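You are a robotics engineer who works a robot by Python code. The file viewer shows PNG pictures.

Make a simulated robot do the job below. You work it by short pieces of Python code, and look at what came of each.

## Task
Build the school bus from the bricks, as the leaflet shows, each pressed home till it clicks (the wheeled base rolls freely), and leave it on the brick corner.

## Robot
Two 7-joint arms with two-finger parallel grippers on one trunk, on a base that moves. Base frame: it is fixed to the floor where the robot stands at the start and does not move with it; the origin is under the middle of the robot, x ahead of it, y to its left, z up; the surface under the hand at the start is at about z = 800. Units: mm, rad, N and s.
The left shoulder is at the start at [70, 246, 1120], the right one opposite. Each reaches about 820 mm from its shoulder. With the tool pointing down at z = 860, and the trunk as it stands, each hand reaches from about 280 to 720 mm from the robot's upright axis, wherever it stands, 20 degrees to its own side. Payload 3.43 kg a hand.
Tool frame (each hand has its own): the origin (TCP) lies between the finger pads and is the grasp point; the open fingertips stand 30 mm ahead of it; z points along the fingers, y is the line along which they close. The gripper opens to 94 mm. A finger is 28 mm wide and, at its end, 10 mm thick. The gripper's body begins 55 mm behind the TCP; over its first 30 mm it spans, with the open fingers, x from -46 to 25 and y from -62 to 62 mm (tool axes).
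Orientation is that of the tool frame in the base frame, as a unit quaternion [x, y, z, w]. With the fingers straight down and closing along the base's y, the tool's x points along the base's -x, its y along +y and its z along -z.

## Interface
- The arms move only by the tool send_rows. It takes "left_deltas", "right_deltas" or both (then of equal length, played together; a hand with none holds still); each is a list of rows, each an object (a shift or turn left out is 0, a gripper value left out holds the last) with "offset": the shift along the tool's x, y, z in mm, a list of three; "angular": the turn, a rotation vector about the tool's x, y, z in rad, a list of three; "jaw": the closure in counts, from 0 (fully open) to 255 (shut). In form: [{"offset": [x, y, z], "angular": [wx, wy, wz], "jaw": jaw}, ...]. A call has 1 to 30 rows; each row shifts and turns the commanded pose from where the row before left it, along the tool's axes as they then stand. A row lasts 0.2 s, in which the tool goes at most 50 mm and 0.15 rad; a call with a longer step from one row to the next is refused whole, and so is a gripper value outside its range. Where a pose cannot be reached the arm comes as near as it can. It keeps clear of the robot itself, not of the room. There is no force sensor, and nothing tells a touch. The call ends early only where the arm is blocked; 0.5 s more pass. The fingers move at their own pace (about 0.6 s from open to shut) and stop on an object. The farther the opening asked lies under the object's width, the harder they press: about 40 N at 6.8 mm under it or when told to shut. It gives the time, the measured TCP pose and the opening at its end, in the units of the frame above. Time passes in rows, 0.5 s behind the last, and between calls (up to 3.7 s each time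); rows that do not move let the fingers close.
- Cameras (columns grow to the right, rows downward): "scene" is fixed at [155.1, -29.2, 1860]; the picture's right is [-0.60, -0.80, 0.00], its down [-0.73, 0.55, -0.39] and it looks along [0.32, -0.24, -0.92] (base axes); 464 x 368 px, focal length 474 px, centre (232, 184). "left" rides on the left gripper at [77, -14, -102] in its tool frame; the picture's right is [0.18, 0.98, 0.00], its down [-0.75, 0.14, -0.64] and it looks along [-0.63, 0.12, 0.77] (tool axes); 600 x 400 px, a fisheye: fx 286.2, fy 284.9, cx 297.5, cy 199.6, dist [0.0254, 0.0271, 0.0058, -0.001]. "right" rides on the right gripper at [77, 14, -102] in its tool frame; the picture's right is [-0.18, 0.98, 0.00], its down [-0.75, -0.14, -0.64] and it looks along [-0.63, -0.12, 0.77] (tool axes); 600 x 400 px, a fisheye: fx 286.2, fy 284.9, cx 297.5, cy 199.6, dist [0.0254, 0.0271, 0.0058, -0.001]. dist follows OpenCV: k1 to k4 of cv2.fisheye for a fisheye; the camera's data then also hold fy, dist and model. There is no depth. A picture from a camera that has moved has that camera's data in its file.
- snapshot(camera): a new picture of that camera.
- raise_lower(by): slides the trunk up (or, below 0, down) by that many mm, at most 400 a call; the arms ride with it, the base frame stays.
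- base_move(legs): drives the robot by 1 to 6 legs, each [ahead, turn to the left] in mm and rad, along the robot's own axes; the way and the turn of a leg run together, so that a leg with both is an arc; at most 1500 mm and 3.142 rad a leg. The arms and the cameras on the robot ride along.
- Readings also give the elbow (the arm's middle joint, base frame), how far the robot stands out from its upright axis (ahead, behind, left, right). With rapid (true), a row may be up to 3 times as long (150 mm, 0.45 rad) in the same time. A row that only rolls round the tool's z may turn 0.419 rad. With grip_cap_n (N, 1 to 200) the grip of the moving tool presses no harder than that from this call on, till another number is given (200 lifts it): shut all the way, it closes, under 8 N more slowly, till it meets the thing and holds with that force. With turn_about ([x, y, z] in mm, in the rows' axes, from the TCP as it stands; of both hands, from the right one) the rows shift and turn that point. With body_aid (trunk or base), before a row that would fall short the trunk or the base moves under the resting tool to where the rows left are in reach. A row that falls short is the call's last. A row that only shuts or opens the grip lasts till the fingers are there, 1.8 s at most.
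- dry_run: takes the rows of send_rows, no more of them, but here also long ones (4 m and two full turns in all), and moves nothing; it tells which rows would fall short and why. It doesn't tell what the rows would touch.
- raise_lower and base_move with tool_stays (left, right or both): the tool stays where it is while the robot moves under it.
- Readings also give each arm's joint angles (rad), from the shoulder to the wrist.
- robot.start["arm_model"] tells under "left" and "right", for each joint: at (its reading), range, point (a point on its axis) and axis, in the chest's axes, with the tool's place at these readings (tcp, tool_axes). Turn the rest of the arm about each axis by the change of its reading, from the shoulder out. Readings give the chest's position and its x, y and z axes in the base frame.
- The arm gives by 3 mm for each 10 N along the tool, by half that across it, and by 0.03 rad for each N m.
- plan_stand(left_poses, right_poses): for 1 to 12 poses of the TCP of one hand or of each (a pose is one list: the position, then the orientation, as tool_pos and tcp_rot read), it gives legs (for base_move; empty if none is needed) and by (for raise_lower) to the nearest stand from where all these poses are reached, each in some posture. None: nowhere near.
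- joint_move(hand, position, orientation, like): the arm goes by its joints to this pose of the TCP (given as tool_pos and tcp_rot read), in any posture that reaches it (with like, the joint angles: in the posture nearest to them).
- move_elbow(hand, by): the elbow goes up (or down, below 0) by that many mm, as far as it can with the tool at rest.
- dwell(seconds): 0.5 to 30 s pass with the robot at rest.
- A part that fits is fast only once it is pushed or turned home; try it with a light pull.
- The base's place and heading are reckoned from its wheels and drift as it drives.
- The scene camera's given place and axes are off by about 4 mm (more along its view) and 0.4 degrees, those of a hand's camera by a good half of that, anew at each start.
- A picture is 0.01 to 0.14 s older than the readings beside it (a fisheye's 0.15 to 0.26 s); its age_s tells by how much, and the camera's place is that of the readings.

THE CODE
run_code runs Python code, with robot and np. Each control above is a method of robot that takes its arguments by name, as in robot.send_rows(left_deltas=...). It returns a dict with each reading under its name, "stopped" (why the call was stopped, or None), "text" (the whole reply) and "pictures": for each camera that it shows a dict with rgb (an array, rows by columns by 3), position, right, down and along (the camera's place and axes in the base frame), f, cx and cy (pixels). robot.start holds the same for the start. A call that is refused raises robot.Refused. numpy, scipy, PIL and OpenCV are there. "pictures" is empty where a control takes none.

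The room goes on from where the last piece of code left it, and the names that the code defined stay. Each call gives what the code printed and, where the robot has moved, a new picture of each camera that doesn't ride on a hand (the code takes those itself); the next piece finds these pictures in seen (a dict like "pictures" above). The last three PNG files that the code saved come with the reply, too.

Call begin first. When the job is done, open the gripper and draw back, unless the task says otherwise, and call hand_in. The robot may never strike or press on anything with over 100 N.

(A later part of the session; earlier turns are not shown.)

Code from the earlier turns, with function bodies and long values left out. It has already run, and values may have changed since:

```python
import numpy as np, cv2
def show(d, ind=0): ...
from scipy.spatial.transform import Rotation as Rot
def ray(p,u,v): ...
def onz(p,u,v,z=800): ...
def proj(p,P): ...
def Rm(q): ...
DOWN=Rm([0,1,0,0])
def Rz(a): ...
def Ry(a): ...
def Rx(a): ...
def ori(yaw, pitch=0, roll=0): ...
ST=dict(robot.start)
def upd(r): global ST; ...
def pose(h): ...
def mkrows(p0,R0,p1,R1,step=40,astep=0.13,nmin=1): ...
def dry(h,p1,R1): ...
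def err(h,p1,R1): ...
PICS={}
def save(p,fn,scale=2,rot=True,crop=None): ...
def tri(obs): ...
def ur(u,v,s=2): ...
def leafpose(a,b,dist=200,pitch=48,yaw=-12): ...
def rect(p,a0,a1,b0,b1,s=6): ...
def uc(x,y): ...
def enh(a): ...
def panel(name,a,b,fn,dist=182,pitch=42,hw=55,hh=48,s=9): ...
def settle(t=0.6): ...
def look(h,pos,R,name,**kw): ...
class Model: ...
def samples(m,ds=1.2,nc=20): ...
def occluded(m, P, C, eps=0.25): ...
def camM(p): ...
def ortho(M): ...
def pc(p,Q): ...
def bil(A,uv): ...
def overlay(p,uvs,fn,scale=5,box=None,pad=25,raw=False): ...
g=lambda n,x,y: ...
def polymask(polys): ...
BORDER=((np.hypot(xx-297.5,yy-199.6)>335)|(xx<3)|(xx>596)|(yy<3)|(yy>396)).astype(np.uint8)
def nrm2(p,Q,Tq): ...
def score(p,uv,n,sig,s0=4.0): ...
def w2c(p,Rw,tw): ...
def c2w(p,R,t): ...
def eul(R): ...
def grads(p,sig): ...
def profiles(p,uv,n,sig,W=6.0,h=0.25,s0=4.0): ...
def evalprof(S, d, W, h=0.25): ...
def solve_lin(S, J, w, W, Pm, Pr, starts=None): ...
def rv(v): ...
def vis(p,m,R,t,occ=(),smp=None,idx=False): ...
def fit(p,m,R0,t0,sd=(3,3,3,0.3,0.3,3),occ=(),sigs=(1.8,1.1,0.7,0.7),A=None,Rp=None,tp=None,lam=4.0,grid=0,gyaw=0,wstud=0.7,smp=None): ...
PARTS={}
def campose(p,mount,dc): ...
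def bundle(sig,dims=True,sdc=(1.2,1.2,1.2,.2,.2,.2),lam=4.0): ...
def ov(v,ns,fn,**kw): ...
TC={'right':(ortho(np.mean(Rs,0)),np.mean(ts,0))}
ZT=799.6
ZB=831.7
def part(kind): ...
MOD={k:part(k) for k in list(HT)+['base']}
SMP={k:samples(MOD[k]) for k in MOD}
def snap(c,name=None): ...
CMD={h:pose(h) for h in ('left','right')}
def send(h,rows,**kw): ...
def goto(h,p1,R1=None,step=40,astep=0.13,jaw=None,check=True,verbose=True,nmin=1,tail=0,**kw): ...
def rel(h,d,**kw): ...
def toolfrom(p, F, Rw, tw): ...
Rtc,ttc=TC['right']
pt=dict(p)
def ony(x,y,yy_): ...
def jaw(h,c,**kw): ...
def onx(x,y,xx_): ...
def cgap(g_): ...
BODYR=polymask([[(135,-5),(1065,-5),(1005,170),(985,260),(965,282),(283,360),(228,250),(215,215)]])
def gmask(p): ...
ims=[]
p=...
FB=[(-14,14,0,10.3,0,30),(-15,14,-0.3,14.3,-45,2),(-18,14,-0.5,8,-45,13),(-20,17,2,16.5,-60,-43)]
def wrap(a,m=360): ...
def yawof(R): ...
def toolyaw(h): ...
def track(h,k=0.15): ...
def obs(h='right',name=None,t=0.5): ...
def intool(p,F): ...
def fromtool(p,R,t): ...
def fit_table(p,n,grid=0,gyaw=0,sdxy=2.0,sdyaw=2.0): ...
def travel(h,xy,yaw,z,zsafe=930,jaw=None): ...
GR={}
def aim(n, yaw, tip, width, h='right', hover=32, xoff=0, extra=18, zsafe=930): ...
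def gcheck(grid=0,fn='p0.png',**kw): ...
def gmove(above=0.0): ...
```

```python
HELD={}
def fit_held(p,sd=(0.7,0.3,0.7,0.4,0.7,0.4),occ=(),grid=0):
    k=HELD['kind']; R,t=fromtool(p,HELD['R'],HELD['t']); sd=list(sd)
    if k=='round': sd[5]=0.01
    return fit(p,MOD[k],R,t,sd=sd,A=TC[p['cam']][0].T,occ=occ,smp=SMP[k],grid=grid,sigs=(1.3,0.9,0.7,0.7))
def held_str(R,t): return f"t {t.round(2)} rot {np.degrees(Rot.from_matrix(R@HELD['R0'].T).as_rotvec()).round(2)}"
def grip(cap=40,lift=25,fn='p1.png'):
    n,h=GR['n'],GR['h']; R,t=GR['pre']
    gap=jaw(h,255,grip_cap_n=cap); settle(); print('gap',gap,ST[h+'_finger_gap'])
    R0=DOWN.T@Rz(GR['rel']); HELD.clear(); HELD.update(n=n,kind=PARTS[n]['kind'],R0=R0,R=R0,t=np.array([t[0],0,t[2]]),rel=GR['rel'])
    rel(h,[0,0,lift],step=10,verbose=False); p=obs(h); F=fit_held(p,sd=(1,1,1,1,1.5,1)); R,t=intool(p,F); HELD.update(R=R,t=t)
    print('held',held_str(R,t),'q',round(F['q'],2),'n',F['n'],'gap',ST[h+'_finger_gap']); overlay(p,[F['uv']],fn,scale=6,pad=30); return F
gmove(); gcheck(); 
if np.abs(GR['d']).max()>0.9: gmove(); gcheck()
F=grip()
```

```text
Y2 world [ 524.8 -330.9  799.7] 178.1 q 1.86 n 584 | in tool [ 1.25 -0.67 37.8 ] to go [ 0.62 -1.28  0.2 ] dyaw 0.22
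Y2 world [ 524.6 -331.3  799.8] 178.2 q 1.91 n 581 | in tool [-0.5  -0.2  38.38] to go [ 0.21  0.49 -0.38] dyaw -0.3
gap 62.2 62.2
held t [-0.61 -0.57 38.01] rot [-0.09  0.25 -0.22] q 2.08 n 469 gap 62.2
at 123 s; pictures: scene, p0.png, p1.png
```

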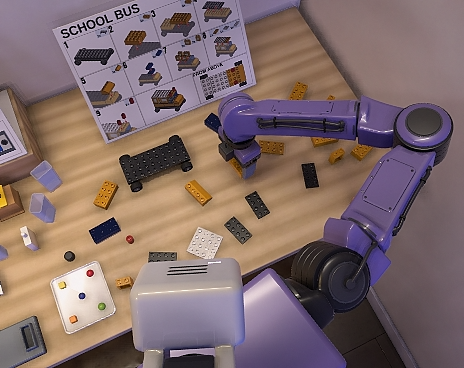

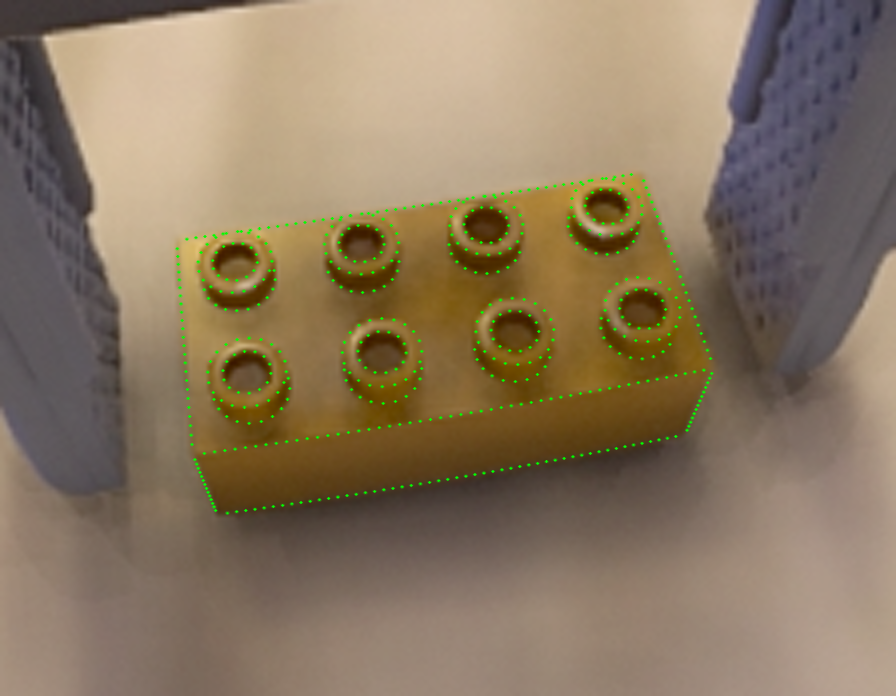

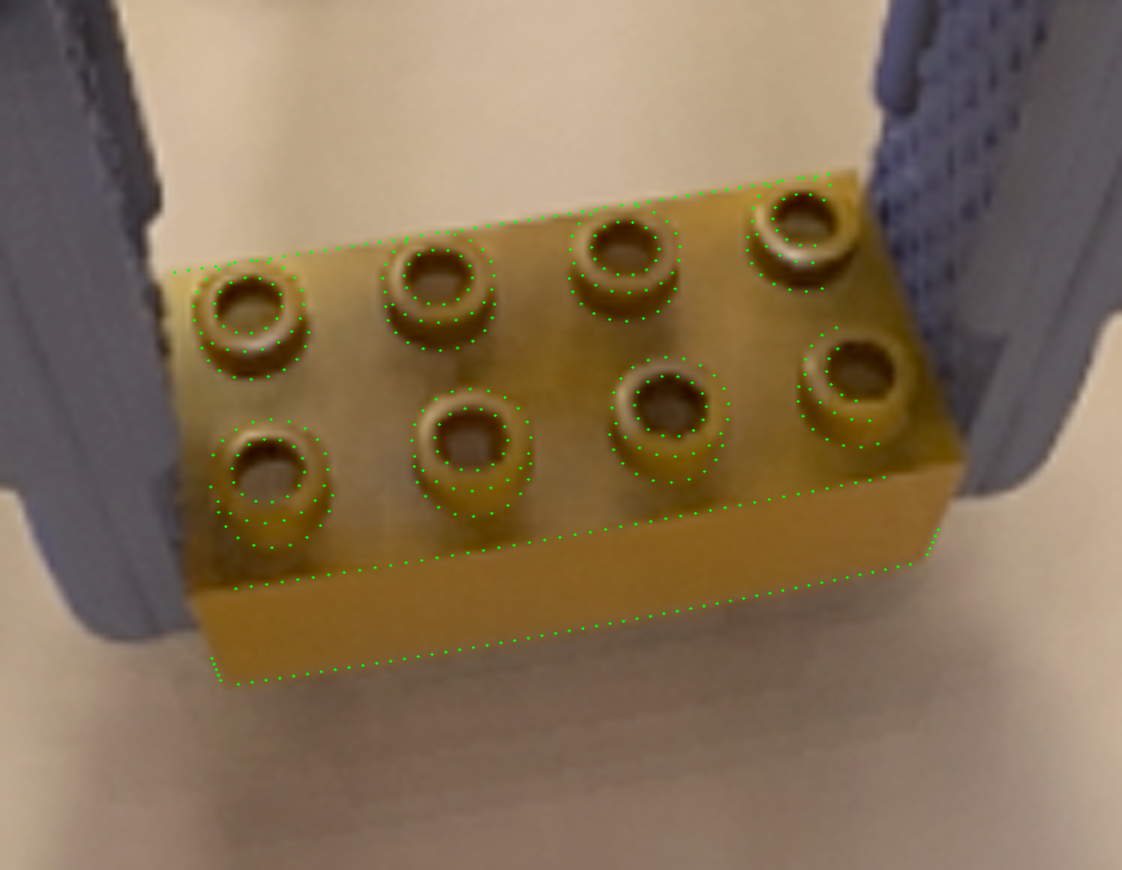

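```python
BUS=dict(R=Rz(PARTS['BASE']['yaw']),t=np.r_[PARTS['BASE']['xy'],ZB],items=[])
def cell(a,b,z): return np.array([16*a-80,16*b-32,z],float)
def rebuild():
    m=Model(); m.add(MOD['base'])
    for sx in (-64,64):
        for sy in (-1,1): m.box(sx-14,sx+14,min(sy*33,sy*47),max(sy*33,sy*47),-32,-4,edges=False)
    for n,k,t,yw in BUS['items']: m.add(MOD[k],Rz(yw),t)
    P,T,K,Cs=samples(m); keep=np.ones(len(P),bool)
    for N,d in m.polys: keep&=~((P@N.T<d-0.1).all(1))
    BUS['m']=m; BUS['smp']=(P[keep],T[keep],K[keep],Cs[keep])
rebuild()
def fit_bus(p,occ=(),grid=0,sd=(2,1,0.5,.1,.1,.4),update=True):
    R,t=w2c(p,BUS['R'],BUS['t']); best=None
    for g_ in ([0] if not grid else [0,grid]):
        F=fit(p,BUS['m'],R,t,sd=sd,A=R,occ=occ,smp=BUS['smp'],grid=g_)
        if F and (best is None or F['q']>best['q']): best=F
    F=best; F['Rw'],F['tw']=c2w(p,F['R'],F['t'])
    if update:
        d=F['tw']-BUS['t']; k=0.4 if np.linalg.norm(d[:2])<1.5 else 0.9
        BUS['t']=BUS['t']+k*np.r_[d[:2],0]; BUS['R']=Rz(yawof(BUS['R'])+0.5*wrap(yawof(F['Rw'])-yawof(BUS['R'])))
    return F
PL={}
def pmeasure(fn='p0.png',hsd=(0.5,0.2,0.5,0.3,0.5,0.3),grid=0,keep=True,tag=''):
    h='right'; p=obs(h); Rb,tb=w2c(p,BUS['R'],BUS['t'])
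    Fh=fit_held(p,hsd,occ=[(BUS['m'],Rb,tb)] if PL.get('occ') else ()); Fb=fit_bus(p,occ=[(MOD[HELD['kind']],Fh['R'],Fh['t'])],grid=grid)
    R,t=intool(p,Fh)
    if keep: HELD.update(R=R,t=t)
    Rr=Fb['R'].T@Fh['R']; tr=Fb['R'].T@(Fh['t']-Fb['t']); e_=tr-PL['t']
    er=np.degrees(Rot.from_matrix(Rr@Rz(PL['yaw']).T).as_rotvec())
    if HELD['kind']=='round': er[2]=0
    PL.update(e=e_,er=er,p=p,Fb=Fb,Fh=Fh,ph=c2w(p,Fh['R'],Fh['t'])[1]); tp=p['position']-camM(p)@TC[h][0].T@TC[h][1]
    tv=toolfrom(p,Fb,BUS['R'],BUS['t'])[0]; PL['give']=tv[2]-CMD[h][0][2]
    print(f"{tag} err {e_.round(2)} rot {er.round(2)} | held {held_str(R,t)} q {Fh['q']:.2f} | bus {Fb['tw'].round(1)} {yawof(Fb['Rw']):.2f} q {Fb['q']:.2f} n {Fb['n']} | give {PL['give']:.2f} gap {ST[h+'_finger_gap']}")
    if fn:
        c=Fh['uv'].mean(0); overlay(p,[Fh['uv'],Fb['uv']],fn,scale=4,box=[int(c[0]-150),0,int(c[0]+150),245])
def pmove(z,off=(0,0),rot=True,step=6,tilt=1.0):
    h='right'; d=BUS['R']@(np.array([off[0],off[1],z])-PL['e']); p0,R0=CMD[h]
    dR=rv(-BUS['R']@(PL['er']*[tilt,tilt,1])) if rot else np.eye(3); lever=R0@HELD['t']
    goto(h,p0+d+lever-dR@lever,dR@R0,step=step,verbose=False,check=False)
def carry(t,pyaw,tyaw,hover=18,zsafe=930,off=(0,0)):
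    # t: target in the bus frame; tyaw: rough tool yaw wanted
    by=yawof(BUS['R'])
    if HELD['kind']=='round': pyaw=tyaw+HELD['rel']-by
    elif HELD['kind']!='slope': pyaw=pyaw+180*round(wrap(tyaw+HELD['rel']-by-pyaw)/180)
    ty=tyaw+wrap(by+pyaw-HELD['rel']-tyaw); assert abs(ty-tyaw)<20
    PL.clear(); PL.update(t=np.array(t,float),yaw=pyaw)
    T=BUS['t']+BUS['R']@(PL['t']+[off[0],off[1],hover])-ori(ty)@HELD['t']
    travel('right',T[:2],ty,T[2],zsafe)
carry(cell(2,3,0),0,-12.5); pmeasure(grid=3)
pmove(7); pmeasure(fn='p1.png')
```

```text
travel: at [681.8, -132.7, 887.5] yaw -12.5 elbow [443.2, -324.1, 1212.3] q [1.991, 0.353, 0.824, 1.389, -0.644, -1.321, 1.342]
 err [-0.06  0.49 18.3 ] rot [-0.79 -0.11  0.27] | held t [-0.25 -0.55 37.69] rot [-0.01  0.35 -0.18] q 2.28 | bus [ 656.6 -176.9  831.8] -102.50 q 2.23 n 1791 | give 0.02 gap 62.2
 err [ 0.01 -0.36  6.85] rot [ 0.28 -0.19 -0.2 ] | held t [-0.19 -0.55 37.57] rot [ 0.05  0.31 -0.13] q 2.37 | bus [ 657.2 -176.1  831.8] -102.55 q 2.35 n 1648 | give -0.25 gap 62.2
at 131 s; pictures: scene, p0.png, p1.png
```

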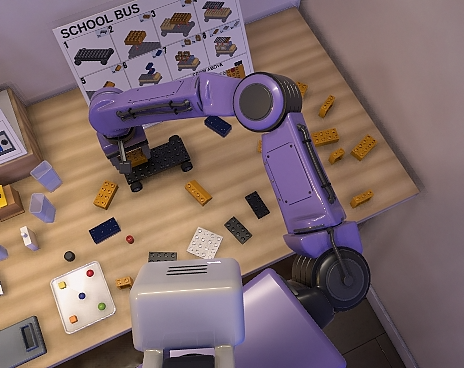

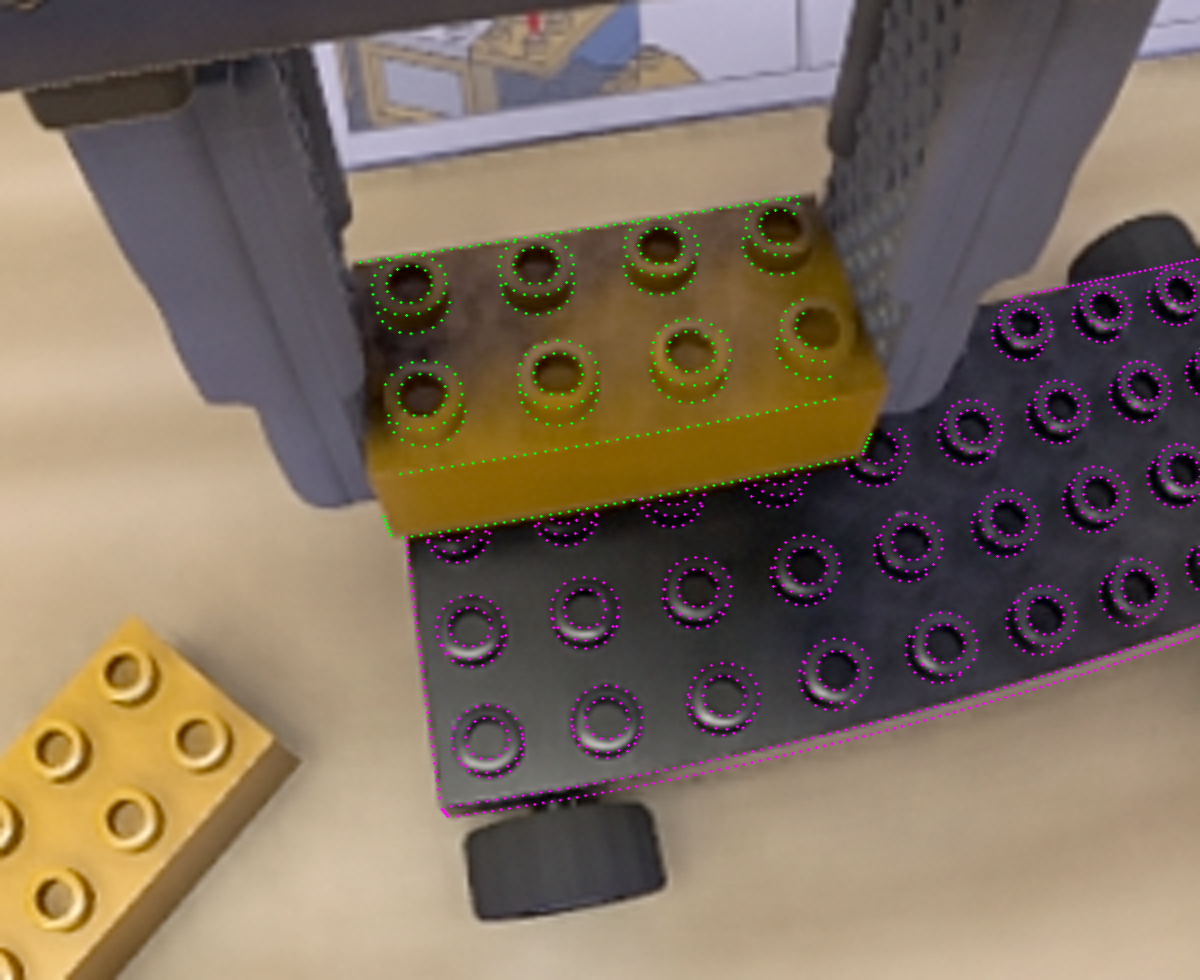

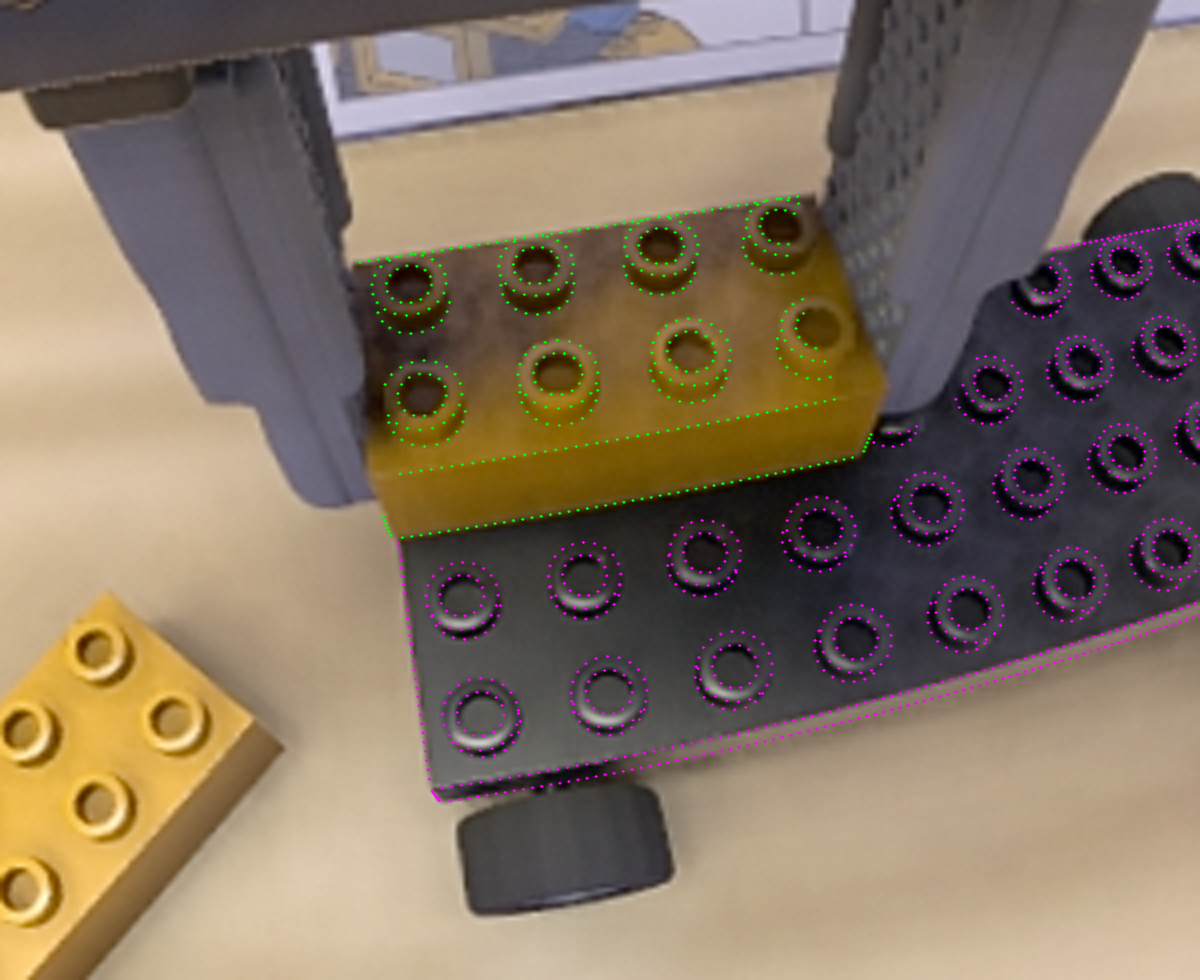

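```python
pmove(5,tilt=0.5); pmeasure(fn=None)
z0=CMD['right'][0][2]-PL['e'][2]
for i in range(5):
    rel('right',[0,0,-2],verbose=False); pmeasure(fn='p0.png',tag=f"cmd {CMD['right'][0][2]-z0:.1f} read {ST['right_tool_pos'][2]-z0:.1f}")
```

```text
err [-0.   -0.27  4.79] rot [ 0.32 -0.18 -0.22] | held t [-0.2  -0.57 37.56] rot [ 0.09  0.29 -0.09] q 2.35 | bus [ 656.6 -176.6  832.4] -102.51 q 2.35 n 1645 | give -0.48 gap 62.2
cmd 2.8 read 3.4 err [-0.03 -0.39  3.81] rot [ 0.1  -0.12 -0.  ] | held t [-0.23 -0.59 37.59] rot [ 0.13  0.25 -0.09] q 2.23 | bus [ 655.9 -176.3  831.8] -102.71 q 2.31 n 1645 | give 0.58 gap 62.2
cmd 0.8 read 3.4 err [-0.01 -0.38  3.76] rot [ 0.34 -0.11 -0.02] | held t [-0.24 -0.6  37.6 ] rot [ 0.17  0.24 -0.06] q 2.25 | bus [ 657.2 -175.4  831.9] -102.70 q 2.30 n 1646 | give 2.54 gap 62.2
cmd -1.2 read 3.3 err [-0.04 -0.42  3.79] rot [ 0.44 -0.03 -0.02] | held t [-0.24 -0.61 37.6 ] rot [ 0.2   0.25 -0.03] q 2.31 | bus [ 656.9 -175.5  832.1] -102.62 q 2.31 n 1644 | give 4.57 gap 62.2
cmd -3.2 read 3.2 err [-0.03 -0.41  3.63] rot [ 0.43 -0.01 -0.05] | held t [-0.24 -0.62 37.6 ] rot [ 0.22  0.25 -0.  ] q 2.28 | bus [ 656.8 -175.9  832.2] -102.62 q 2.28 n 1642 | give 6.41 gap 62.2
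cmd -5.2 read 3.1 err [ 0.03 -0.36  3.34] rot [ 0.71 -0.06 -0.09] | held t [-0.25 -0.63 37.61] rot [ 0.26  0.23 -0.01] q 2.30 | bus [ 657.4 -176.   831.6] -102.72 q 2.34 n 1641 | give 8.13 gap 62.2
at 137 s; pictures: scene, p0.png
```

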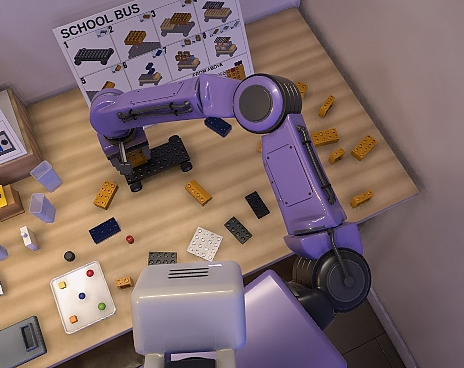

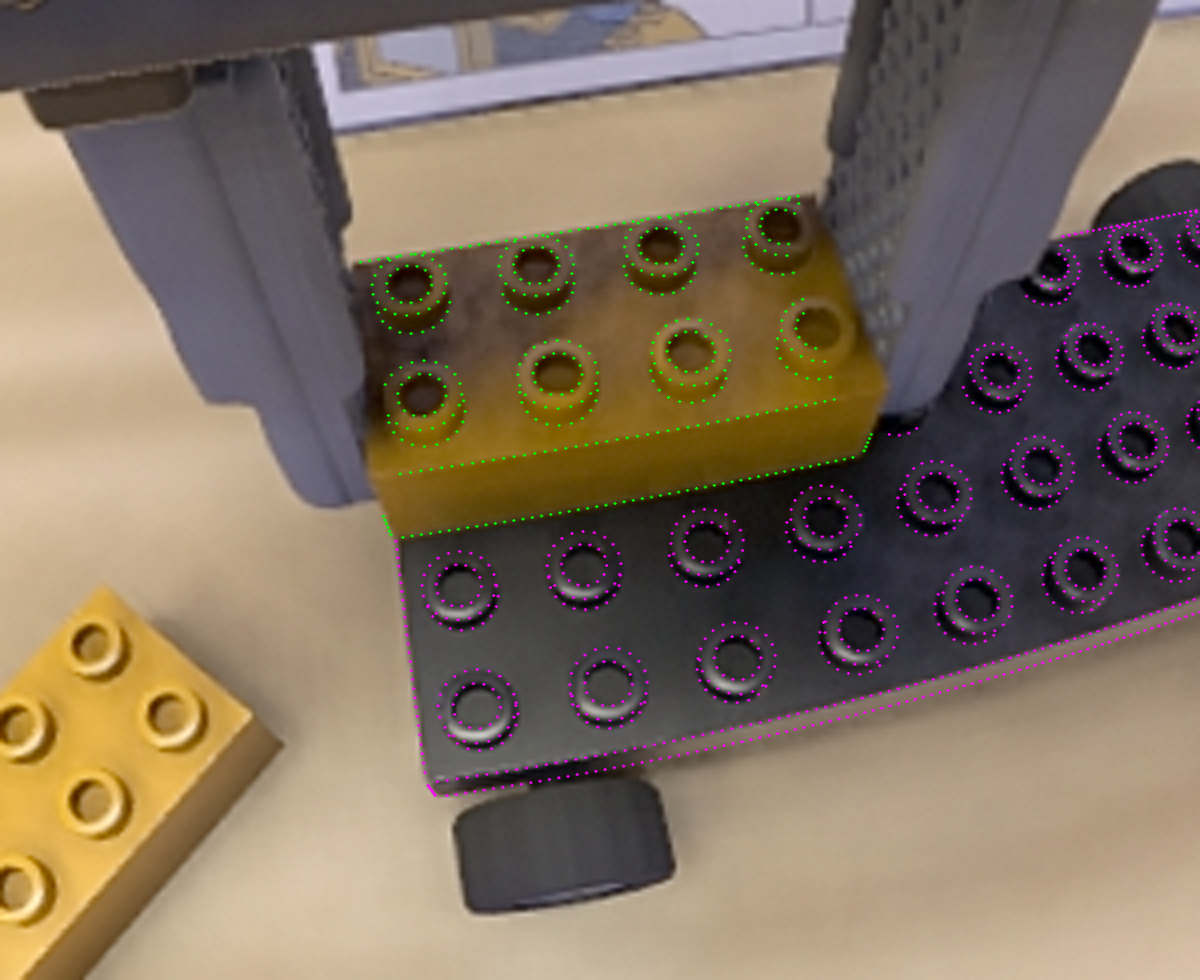

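```python
for i in range(3):
    rel('right',[0,0,-2],verbose=False); pmeasure(fn='p0.png',tag=f"cmd {CMD['right'][0][2]-z0:.1f} read {ST['right_tool_pos'][2]-z0:.1f}")
    if PL['e'][2]<0.7: break
print(ST['text'])
```

```text
cmd -7.2 read 2.8 err [ 0.16 -2.22  3.39] rot [ 0.62 -0.05 -0.27] | held t [-0.25 -0.63 37.6 ] rot [0.28 0.25 0.01] q 2.26 | bus [ 659.1 -174.8  831.3] -102.61 q 1.39 n 1623 | give 10.17 gap 62.2
cmd -9.2 read 0.2 err [ 0.04 -0.27  0.55] rot [ 0.67 -0.1  -0.1 ] | held t [-0.32 -0.65 37.68] rot [0.3  0.19 0.02] q 2.22 | bus [ 657.1 -176.2  831.6] -102.64 q 2.34 n 1636 | give 9.40 gap 62.2
time_s: 139.7
left_tool_pos: [486.3, 277.4, 1101.6]
left_tcp_rot: [-0.002, 1.0, 0.001, 0.0]
left_finger_gap: 94.1
left_joint angles: [2.716, 1.178, 0.881, 2.128, -0.307, -2.131, 1.578]
left_elbow: [247.1, 508.4, 1228.1]
right_tool_pos: [681.0, -131.3, 869.9]
right_tcp_rot: [0.112, 0.994, 0.001, 0.006]
right_finger_gap: 62.2
right_joint angles: [1.969, 0.34, 0.799, 1.395, -0.689, -1.25, 1.339]
right_elbow: [446.8, -323.6, 1206.4]
trunk travel left (down, up): [-695.0, 145.0]
robot x, y, heading: [106.0, 0.5, 0.005]
stands out: [627.0, 272.0, 582.0, 402.0]
chest position: [106.8, 1.1, 1116.1]
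chest axes: [[1.0, 0.0022, 0.0022], [-0.0022, 1.0, -0.0006], [-0.0022, 0.0006, 1.0]]
at 140 s; pictures: scene, p0.png
```

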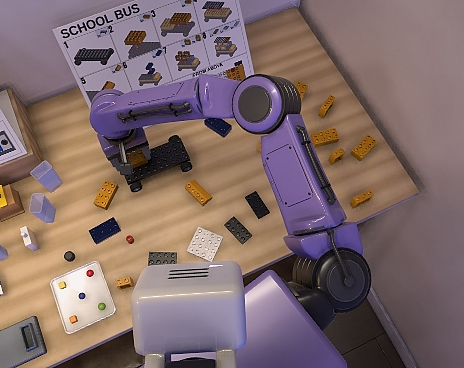

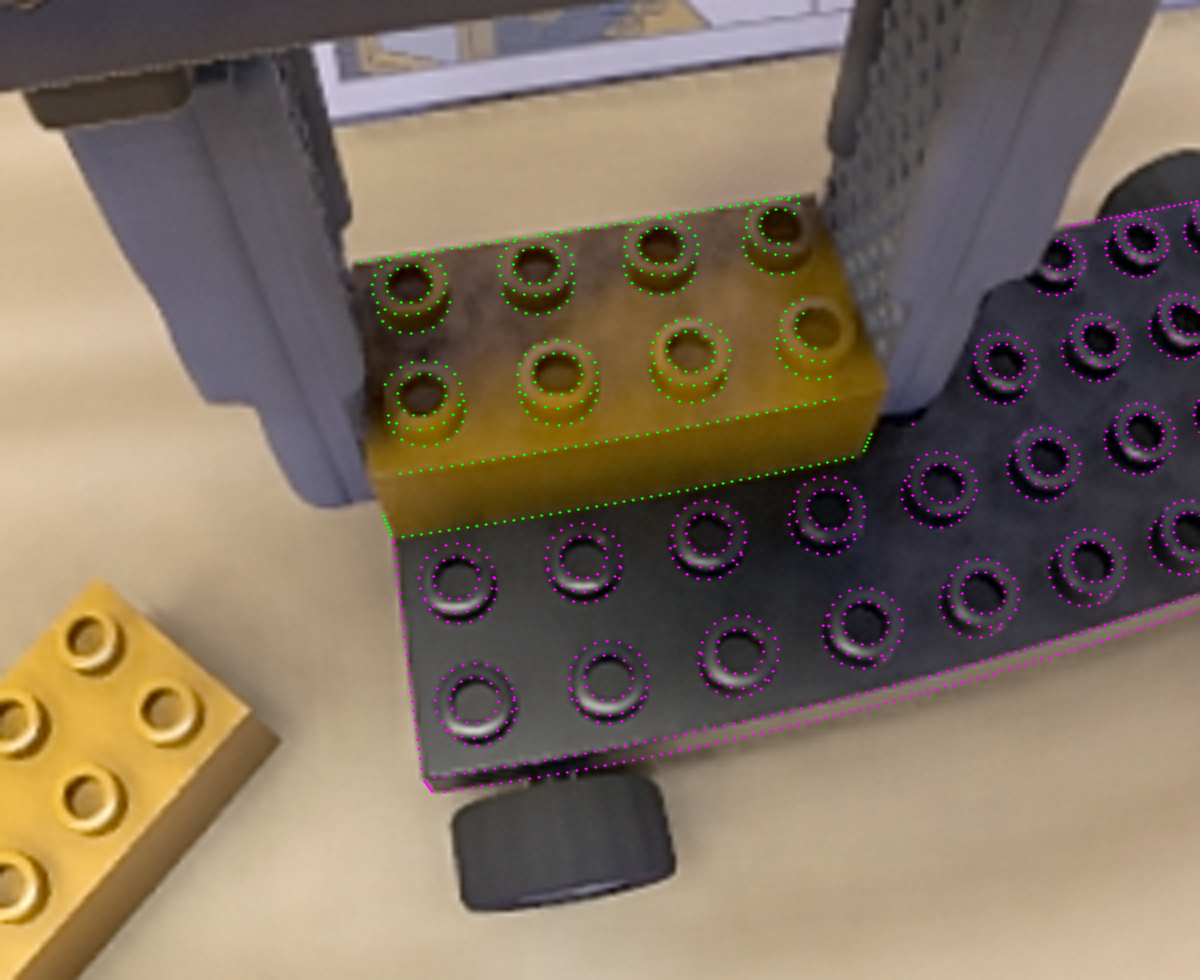

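```python
for i in range(2):
    rel('right',[0,0,-2],verbose=False); pmeasure(fn=None,grid=2,tag=f"cmd {CMD['right'][0][2]-z0:.1f} read {ST['right_tool_pos'][2]-z0:.1f}")
rel('right',[0,0,PL['give']-0.5],verbose=False,step=5); pmeasure(fn='p0.png',grid=2,tag=f"cmd {CMD['right'][0][2]-z0:.1f} read {ST['right_tool_pos'][2]-z0:.1f}")
rel('right',[0,0,2.5],verbose=False,step=5); pmeasure(fn='p1.png',grid=2,tag=f"cmd {CMD['right'][0][2]-z0:.1f} read {ST['right_tool_pos'][2]-z0:.1f}")
```

```text
cmd -11.2 read 0.2 err [ 0.05 -0.24  0.51] rot [ 0.69 -0.13 -0.13] | held t [-0.35 -0.65 37.69] rot [0.32 0.18 0.05] q 2.22 | bus [ 657.2 -175.8  831.5] -102.64 q 2.30 n 1636 | give 11.38 gap 62.2
cmd -13.2 read -0.1 err [ 0.06 -0.23  0.49] rot [ 0.69 -0.15 -0.14] | held t [-0.35 -0.66 37.7 ] rot [0.33 0.18 0.05] q 2.17 | bus [ 657.4 -174.5  831.8] -102.65 q 2.25 n 1636 | give 13.36 gap 62.2
cmd -0.4 read -0.1 err [ 0.08 -0.22  0.33] rot [ 0.44 -0.25 -0.14] | held t [-0.35 -0.67 37.7 ] rot [0.36 0.16 0.05] q 2.16 | bus [ 657.6 -176.1  831.8] -102.55 q 2.31 n 1638 | give 0.35 gap 62.2
cmd 2.1 read 0.6 err [ 0.06 -0.23  0.39] rot [ 0.39 -0.22 -0.15] | held t [-0.37 -0.69 37.73] rot [0.36 0.16 0.07] q 2.22 | bus [ 656.5 -177.1  832.8] -102.67 q 2.38 n 1639 | give -2.06 gap 62.2
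at 144 s; pictures: scene, p0.png, p1.png
```

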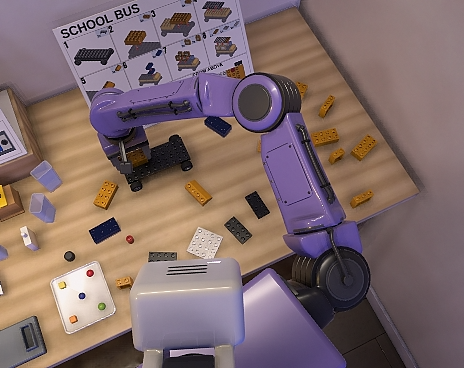

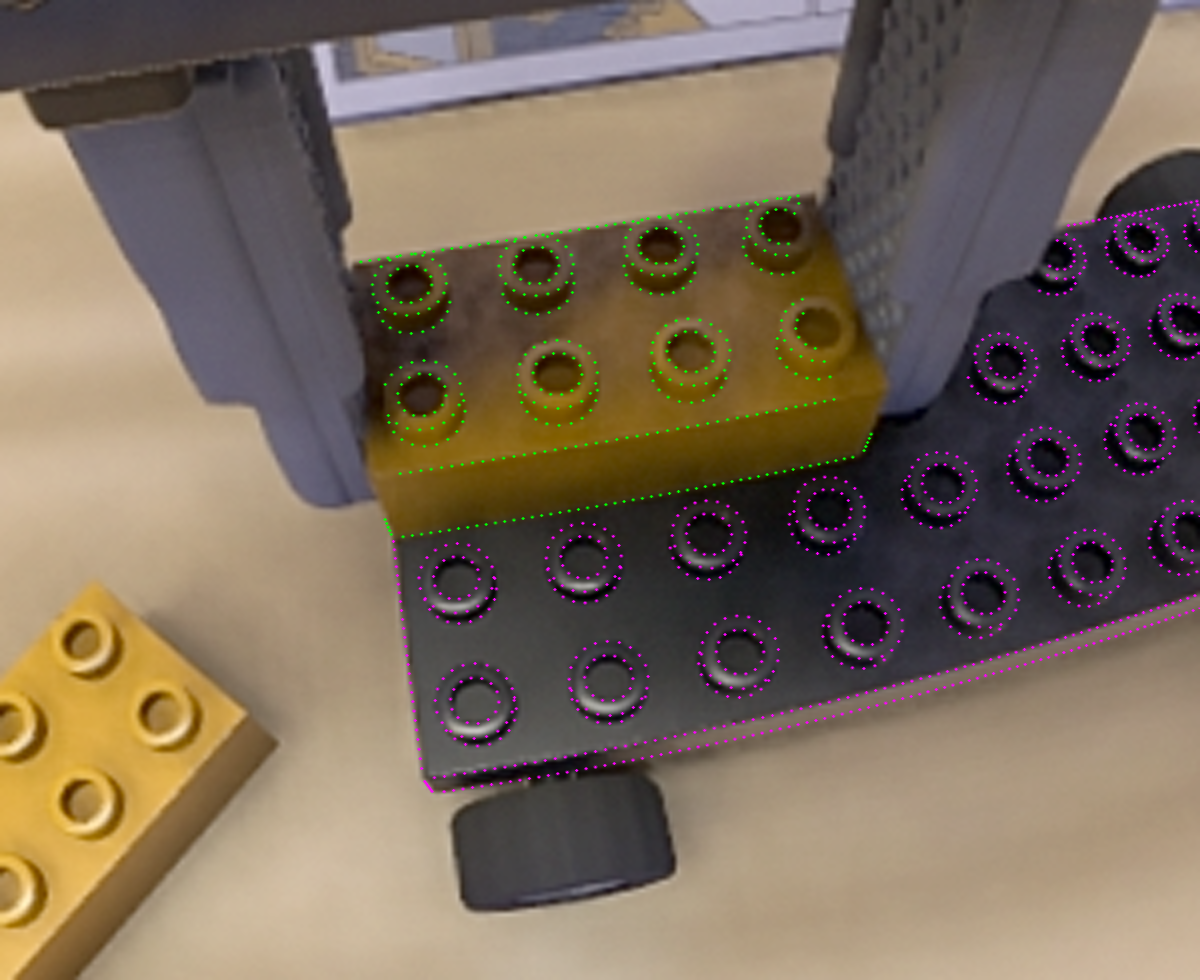

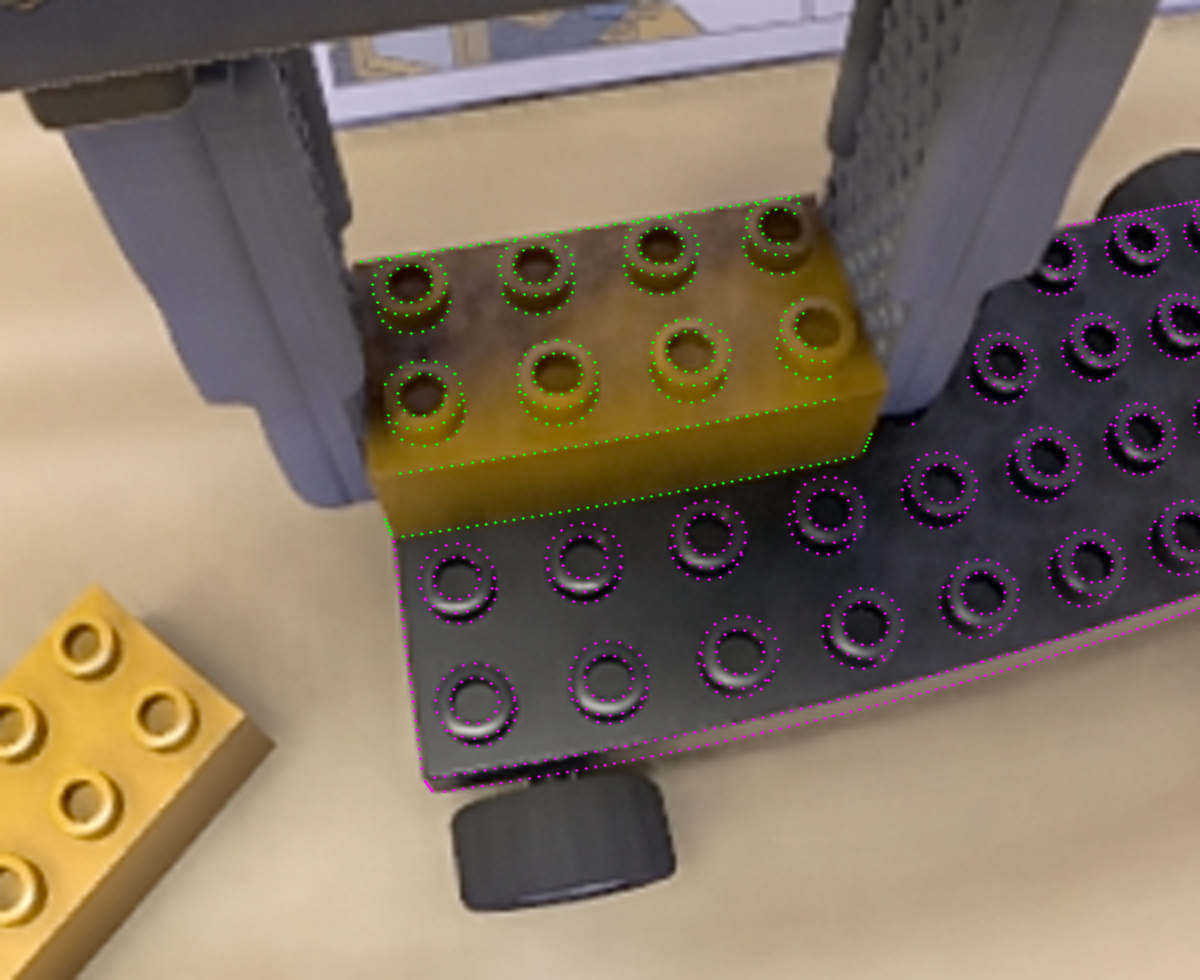

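```python
def commit():
    BUS['items'].append((HELD['n'],HELD['kind'],PL['t'].copy(),PL['yaw'])); rebuild(); print('placed',[i[0] for i in BUS['items']])
def release(extra=10,up=35):
    g_=ST['right_finger_gap']; jaw('right',cgap(min(93,g_+1.5+extra))); rel('right',[0,0,up],step=12,verbose=False)
def buscheck(fn='p2.png',grid=2):
    p=obs(); F=fit_bus(p,grid=grid); print('bus',F['tw'].round(1),round(yawof(F['Rw']),2),'q',round(F['q'],2),F['n'])
    if fn: overlay(p,[F['uv']],fn,scale=4,pad=25)
    return p,F
rel('right',[0,0,-2.2],verbose=False); release(); commit(); buscheck()
def gdown(tol=0.9):
    gmove(); gcheck()
    for i in range(2):
        if np.abs(GR['d']).max()>tol: gmove(); gcheck()
TC['right']=(TC['right'][0],TC['right'][1]+[0,0.55,0])
F=aim('Y1',32,8,64)
```

```text
placed ['Y2']
bus [ 656.9 -176.6  831.3] -102.56 q 2.27 2304
travel: at [661.0, -36.9, 869.7] yaw 32.1 elbow [457.8, -278.0, 1182.6] q [1.862, 0.195, 0.988, 1.335, -0.75, -1.367, 0.792]
Y1 world [660.2 -35.8 799.1] 122.2 q 1.65 n 584 | in tool [ 1.12  2.05 70.08] to go [ -1.98   1.16 -32.09] dyaw 0.18
at 152 s; pictures: scene, p2.png, p0.png
```

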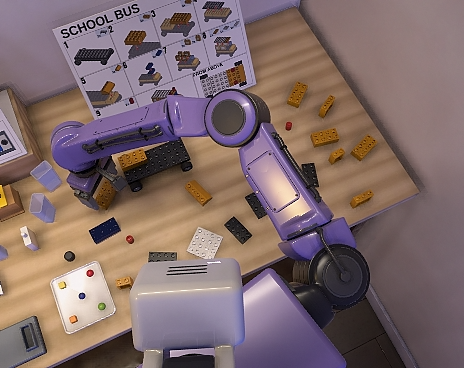

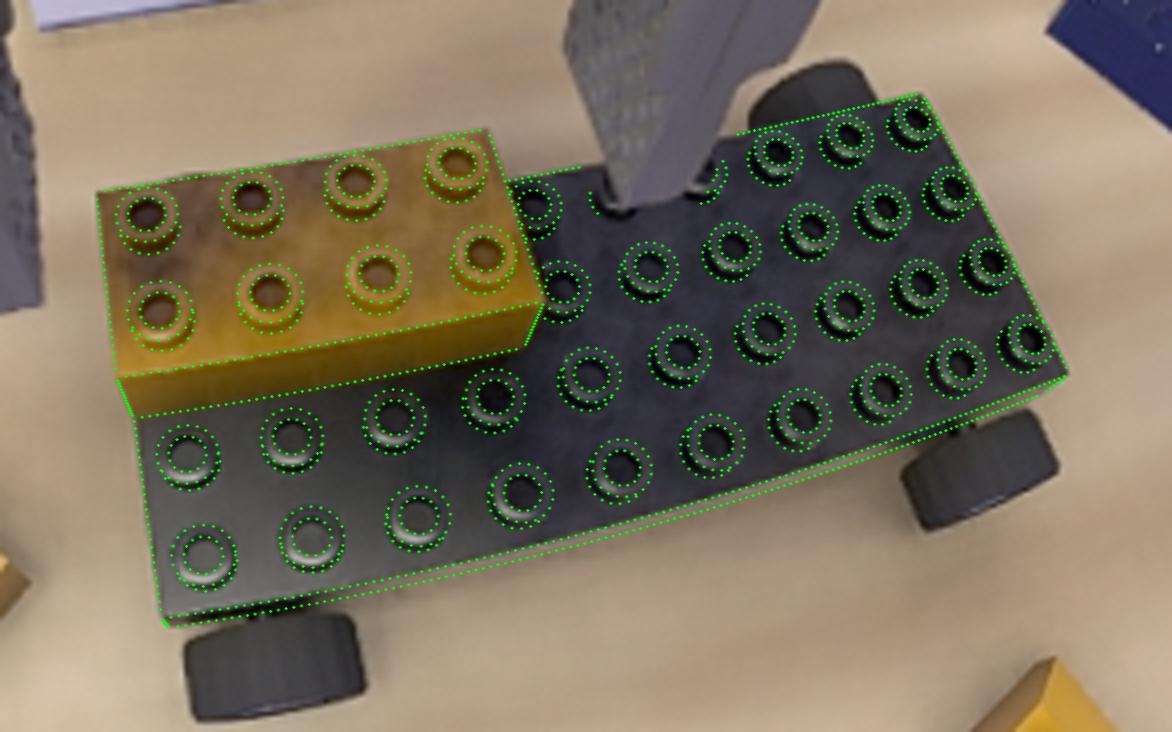

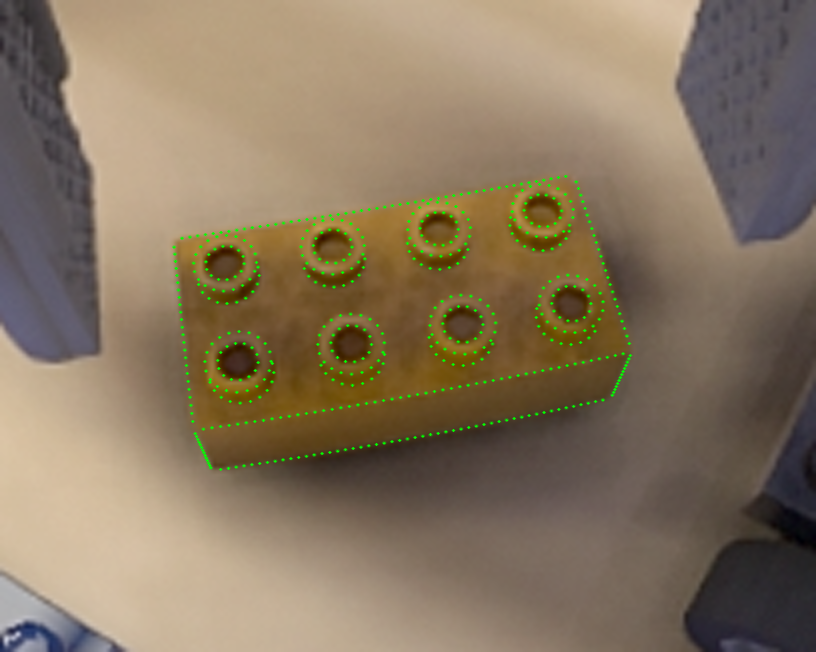

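```python
gdown(); F=grip()
carry(cell(2,1,0),0,-12.5,hover=30,off=(0,-1.5)); pmeasure(grid=3)
pmove(14,off=(0,-1.3),tilt=0.5); pmeasure(fn='p1.png')
```

```text
Y1 world [660.  -35.6 799.4] 122.1 q 1.65 n 580 | in tool [-0.87 -1.17 38.09] to go [ 1.36 -0.53 -0.09] dyaw 0.07
Y1 world [660.5 -35.9 799.8] 122.1 q 1.66 n 581 | in tool [-0.1   0.43 37.96] to go [-0.14  0.41  0.04] dyaw 0.07
gap 62.2 62.2
held t [-0.03 -0.08 37.95] rot [0.01 0.58 0.05] q 1.89 n 468 gap 62.2
travel: at [648.5, -124.8, 900.5] yaw -12.6 elbow [429.6, -333.8, 1239.1] q [2.089, 0.374, 0.778, 1.56, -0.66, -1.255, 1.408]
 err [-0.2  -2.84 30.59] rot [-0.78 -0.23 -0.03] | held t [ 0.28 -0.04 37.54] rot [0.02 0.63 0.11] q 2.31 | bus [ 656.4 -176.2  832. ] -102.54 q 2.14 n 1227 | give 0.05 gap 62.2
 err [ 0.18 -1.08 14.85] rot [-0.1  -0.05  0.02] | held t [ 0.38 -0.01 37.21] rot [0.06 0.55 0.08] q 2.29 | bus [ 657.2 -177.2  831.9] -102.69 q 2.41 n 1241 | give 0.58 gap 62.2
at 164 s; pictures: scene, p0.png, p1.png
```

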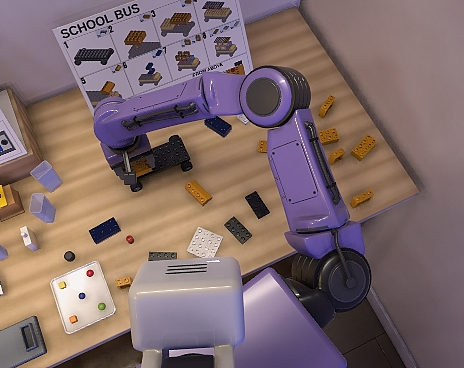

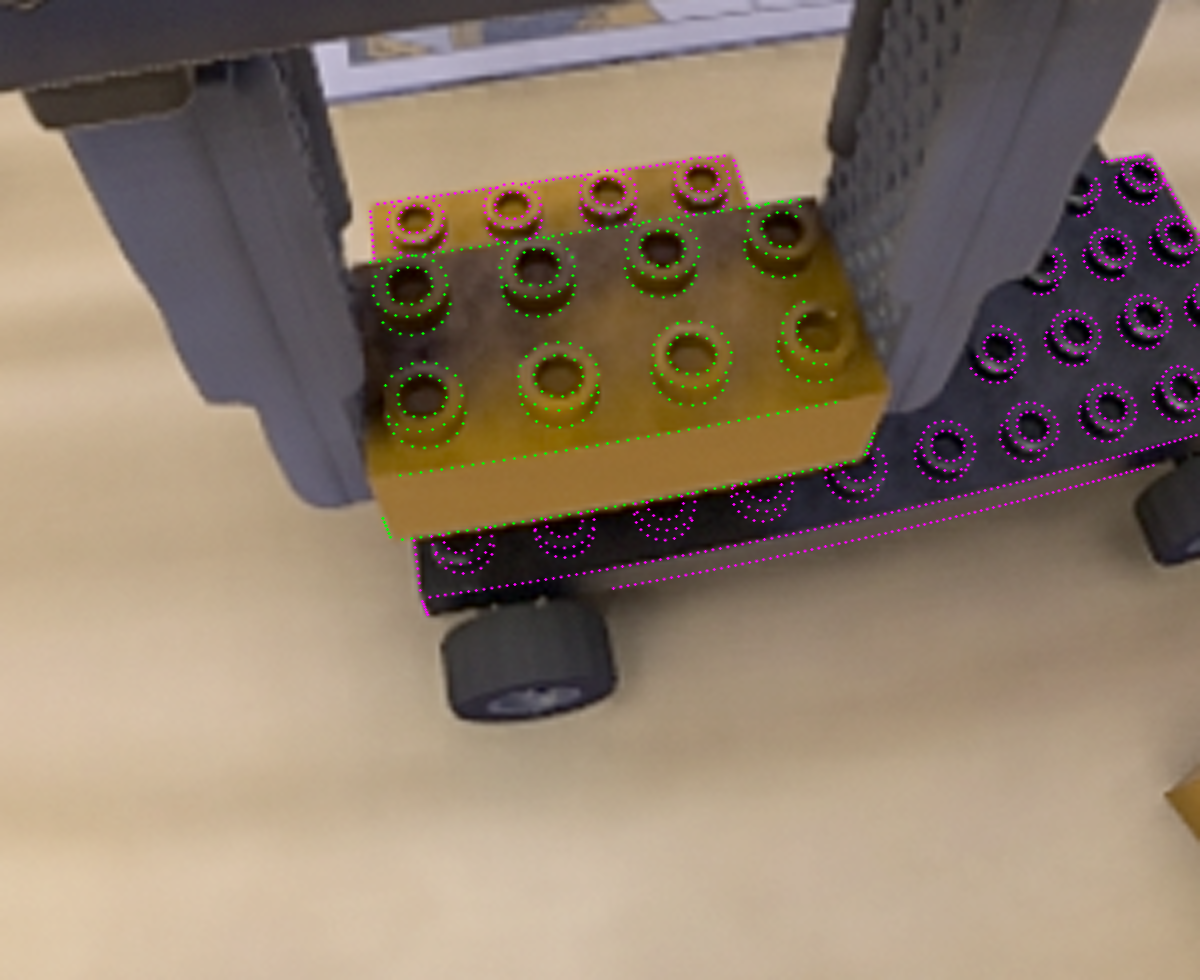

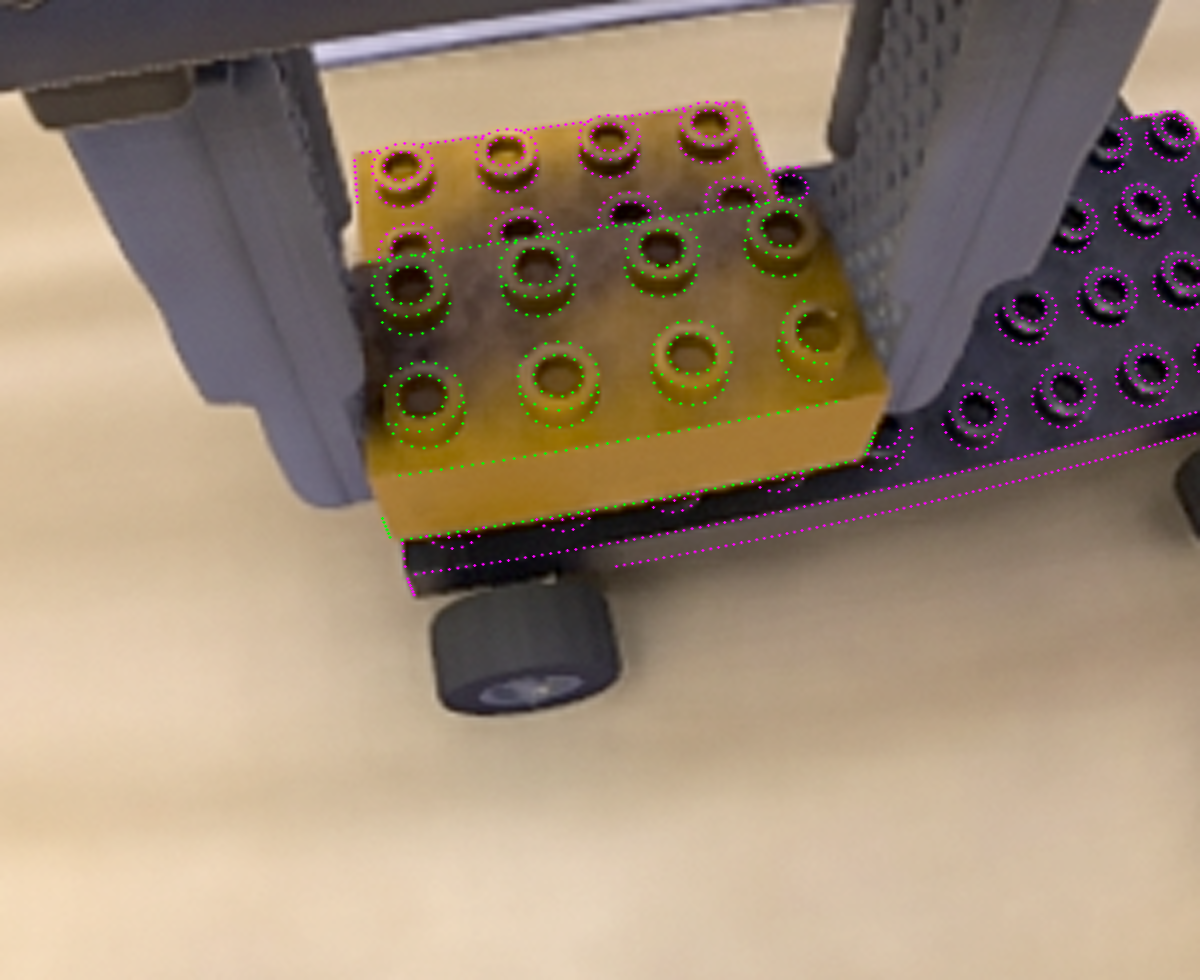

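```python
HELD['t']=np.array([-0.03,-0.08,37.95])
_pm=pmeasure
def pmeasure(fn='p0.png',hsd=(0.4,0.3,0.2,0.3,0.4,0.3),grid=2,keep=False,tag=''): return _pm(fn,hsd,grid,keep,tag)
def align(z=5.3,off=(0,0),tol=0.45,tries=4,fn='p1.png'):
    for i in range(tries):
        pmove(z,off,tilt=0.5 if np.abs(PL['er'][:2]).max()>0.4 else 0); pmeasure(fn=fn,tag='align')
        d=PL['e'][:2]-off
        if np.abs(d).max()<tol and abs(PL['er'][2])<0.5 and abs(PL['e'][2]-z)<1.2: return True
        if i<tries-1 and np.linalg.norm(PL['e']-np.r_[off,z])<1.3: rel('right',[0,0,2],verbose=False); pmeasure(fn=None,tag='  up')
    return False
def zinfo(): return f"cmd {CMD['right'][0][2]-PL['z0']:.1f} read {ST['right_tool_pos'][2]-PL['z0']:.1f}"
def touch(to=2.0,off=(0,0)):
    PL['z0']=CMD['right'][0][2]-PL['e'][2]
    pmove(to,off,rot=False); pmeasure(fn='p1.png',tag='touch '+zinfo())
def press(levels=(-4,-8,-11,-14),extra=3,fn='p1.png'):
    for lv in levels:
        rel('right',[0,0,PL['z0']+lv-CMD['right'][0][2]],step=2.5,verbose=False,check=False); pmeasure(fn=fn,hsd=(0.4,0.3,0.4,0.3,0.5,0.3),tag='press '+zinfo())
        if PL['e'][2]<0.9 or ST['right_tool_pos'][2]-PL['z0']<-2: break
    if PL['e'][2]<0.9 and extra:
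        rel('right',[0,0,-extra],step=2.5,verbose=False,check=False); pmeasure(fn=fn,hsd=(0.4,0.3,0.4,0.3,0.5,0.3),tag='extra '+zinfo())
    rel('right',[0,0,PL['give']-0.3],step=5,verbose=False,check=False); pmeasure(fn=fn,hsd=(0.4,0.3,0.4,0.3,0.5,0.3),tag='eased '+zinfo())
    return PL['e'][2]<0.9
def pull(d=2.5):
    rel('right',[0,0,d],verbose=False); pmeasure(fn=None,hsd=(0.4,0.3,0.4,0.3,0.5,0.3),tag='pull '+zinfo()); ok=PL['e'][2]<0.9
    rel('right',[0,0,-d],verbose=False); return ok
pmeasure(fn=None)
if align(off=(0,-0.2)):
    touch()
```

```text
err [ 0.25 -0.75 14.4 ] rot [-0.11 -0.1   0.  ] | held t [ 0.1  -0.09 37.73] rot [0.13 0.56 0.09] q 2.19 | bus [ 657.2 -177.2  831.9] -102.69 q 2.34 n 1241 | give 0.65 gap 62.2
align err [0.29 0.09 4.29] rot [-0.04 -0.07  0.03] | held t [ 0.1  -0.08 37.7 ] rot [0.08 0.51 0.12] q 2.24 | bus [ 657.3 -178.1  831.8] -102.87 q 2.45 n 1263 | give -0.39 gap 62.2
touch cmd 2.0 read 3.8 err [-0.07 -0.17  3.68] rot [-0.04 -0.03 -0.04] | held t [ 0.09 -0.09 37.72] rot [0.09 0.52 0.11] q 2.19 | bus [ 658.3 -175.7  831.4] -102.71 q 2.41 n 1264 | give 1.30 gap 62.2
at 167 s; pictures: scene, p1.png
```

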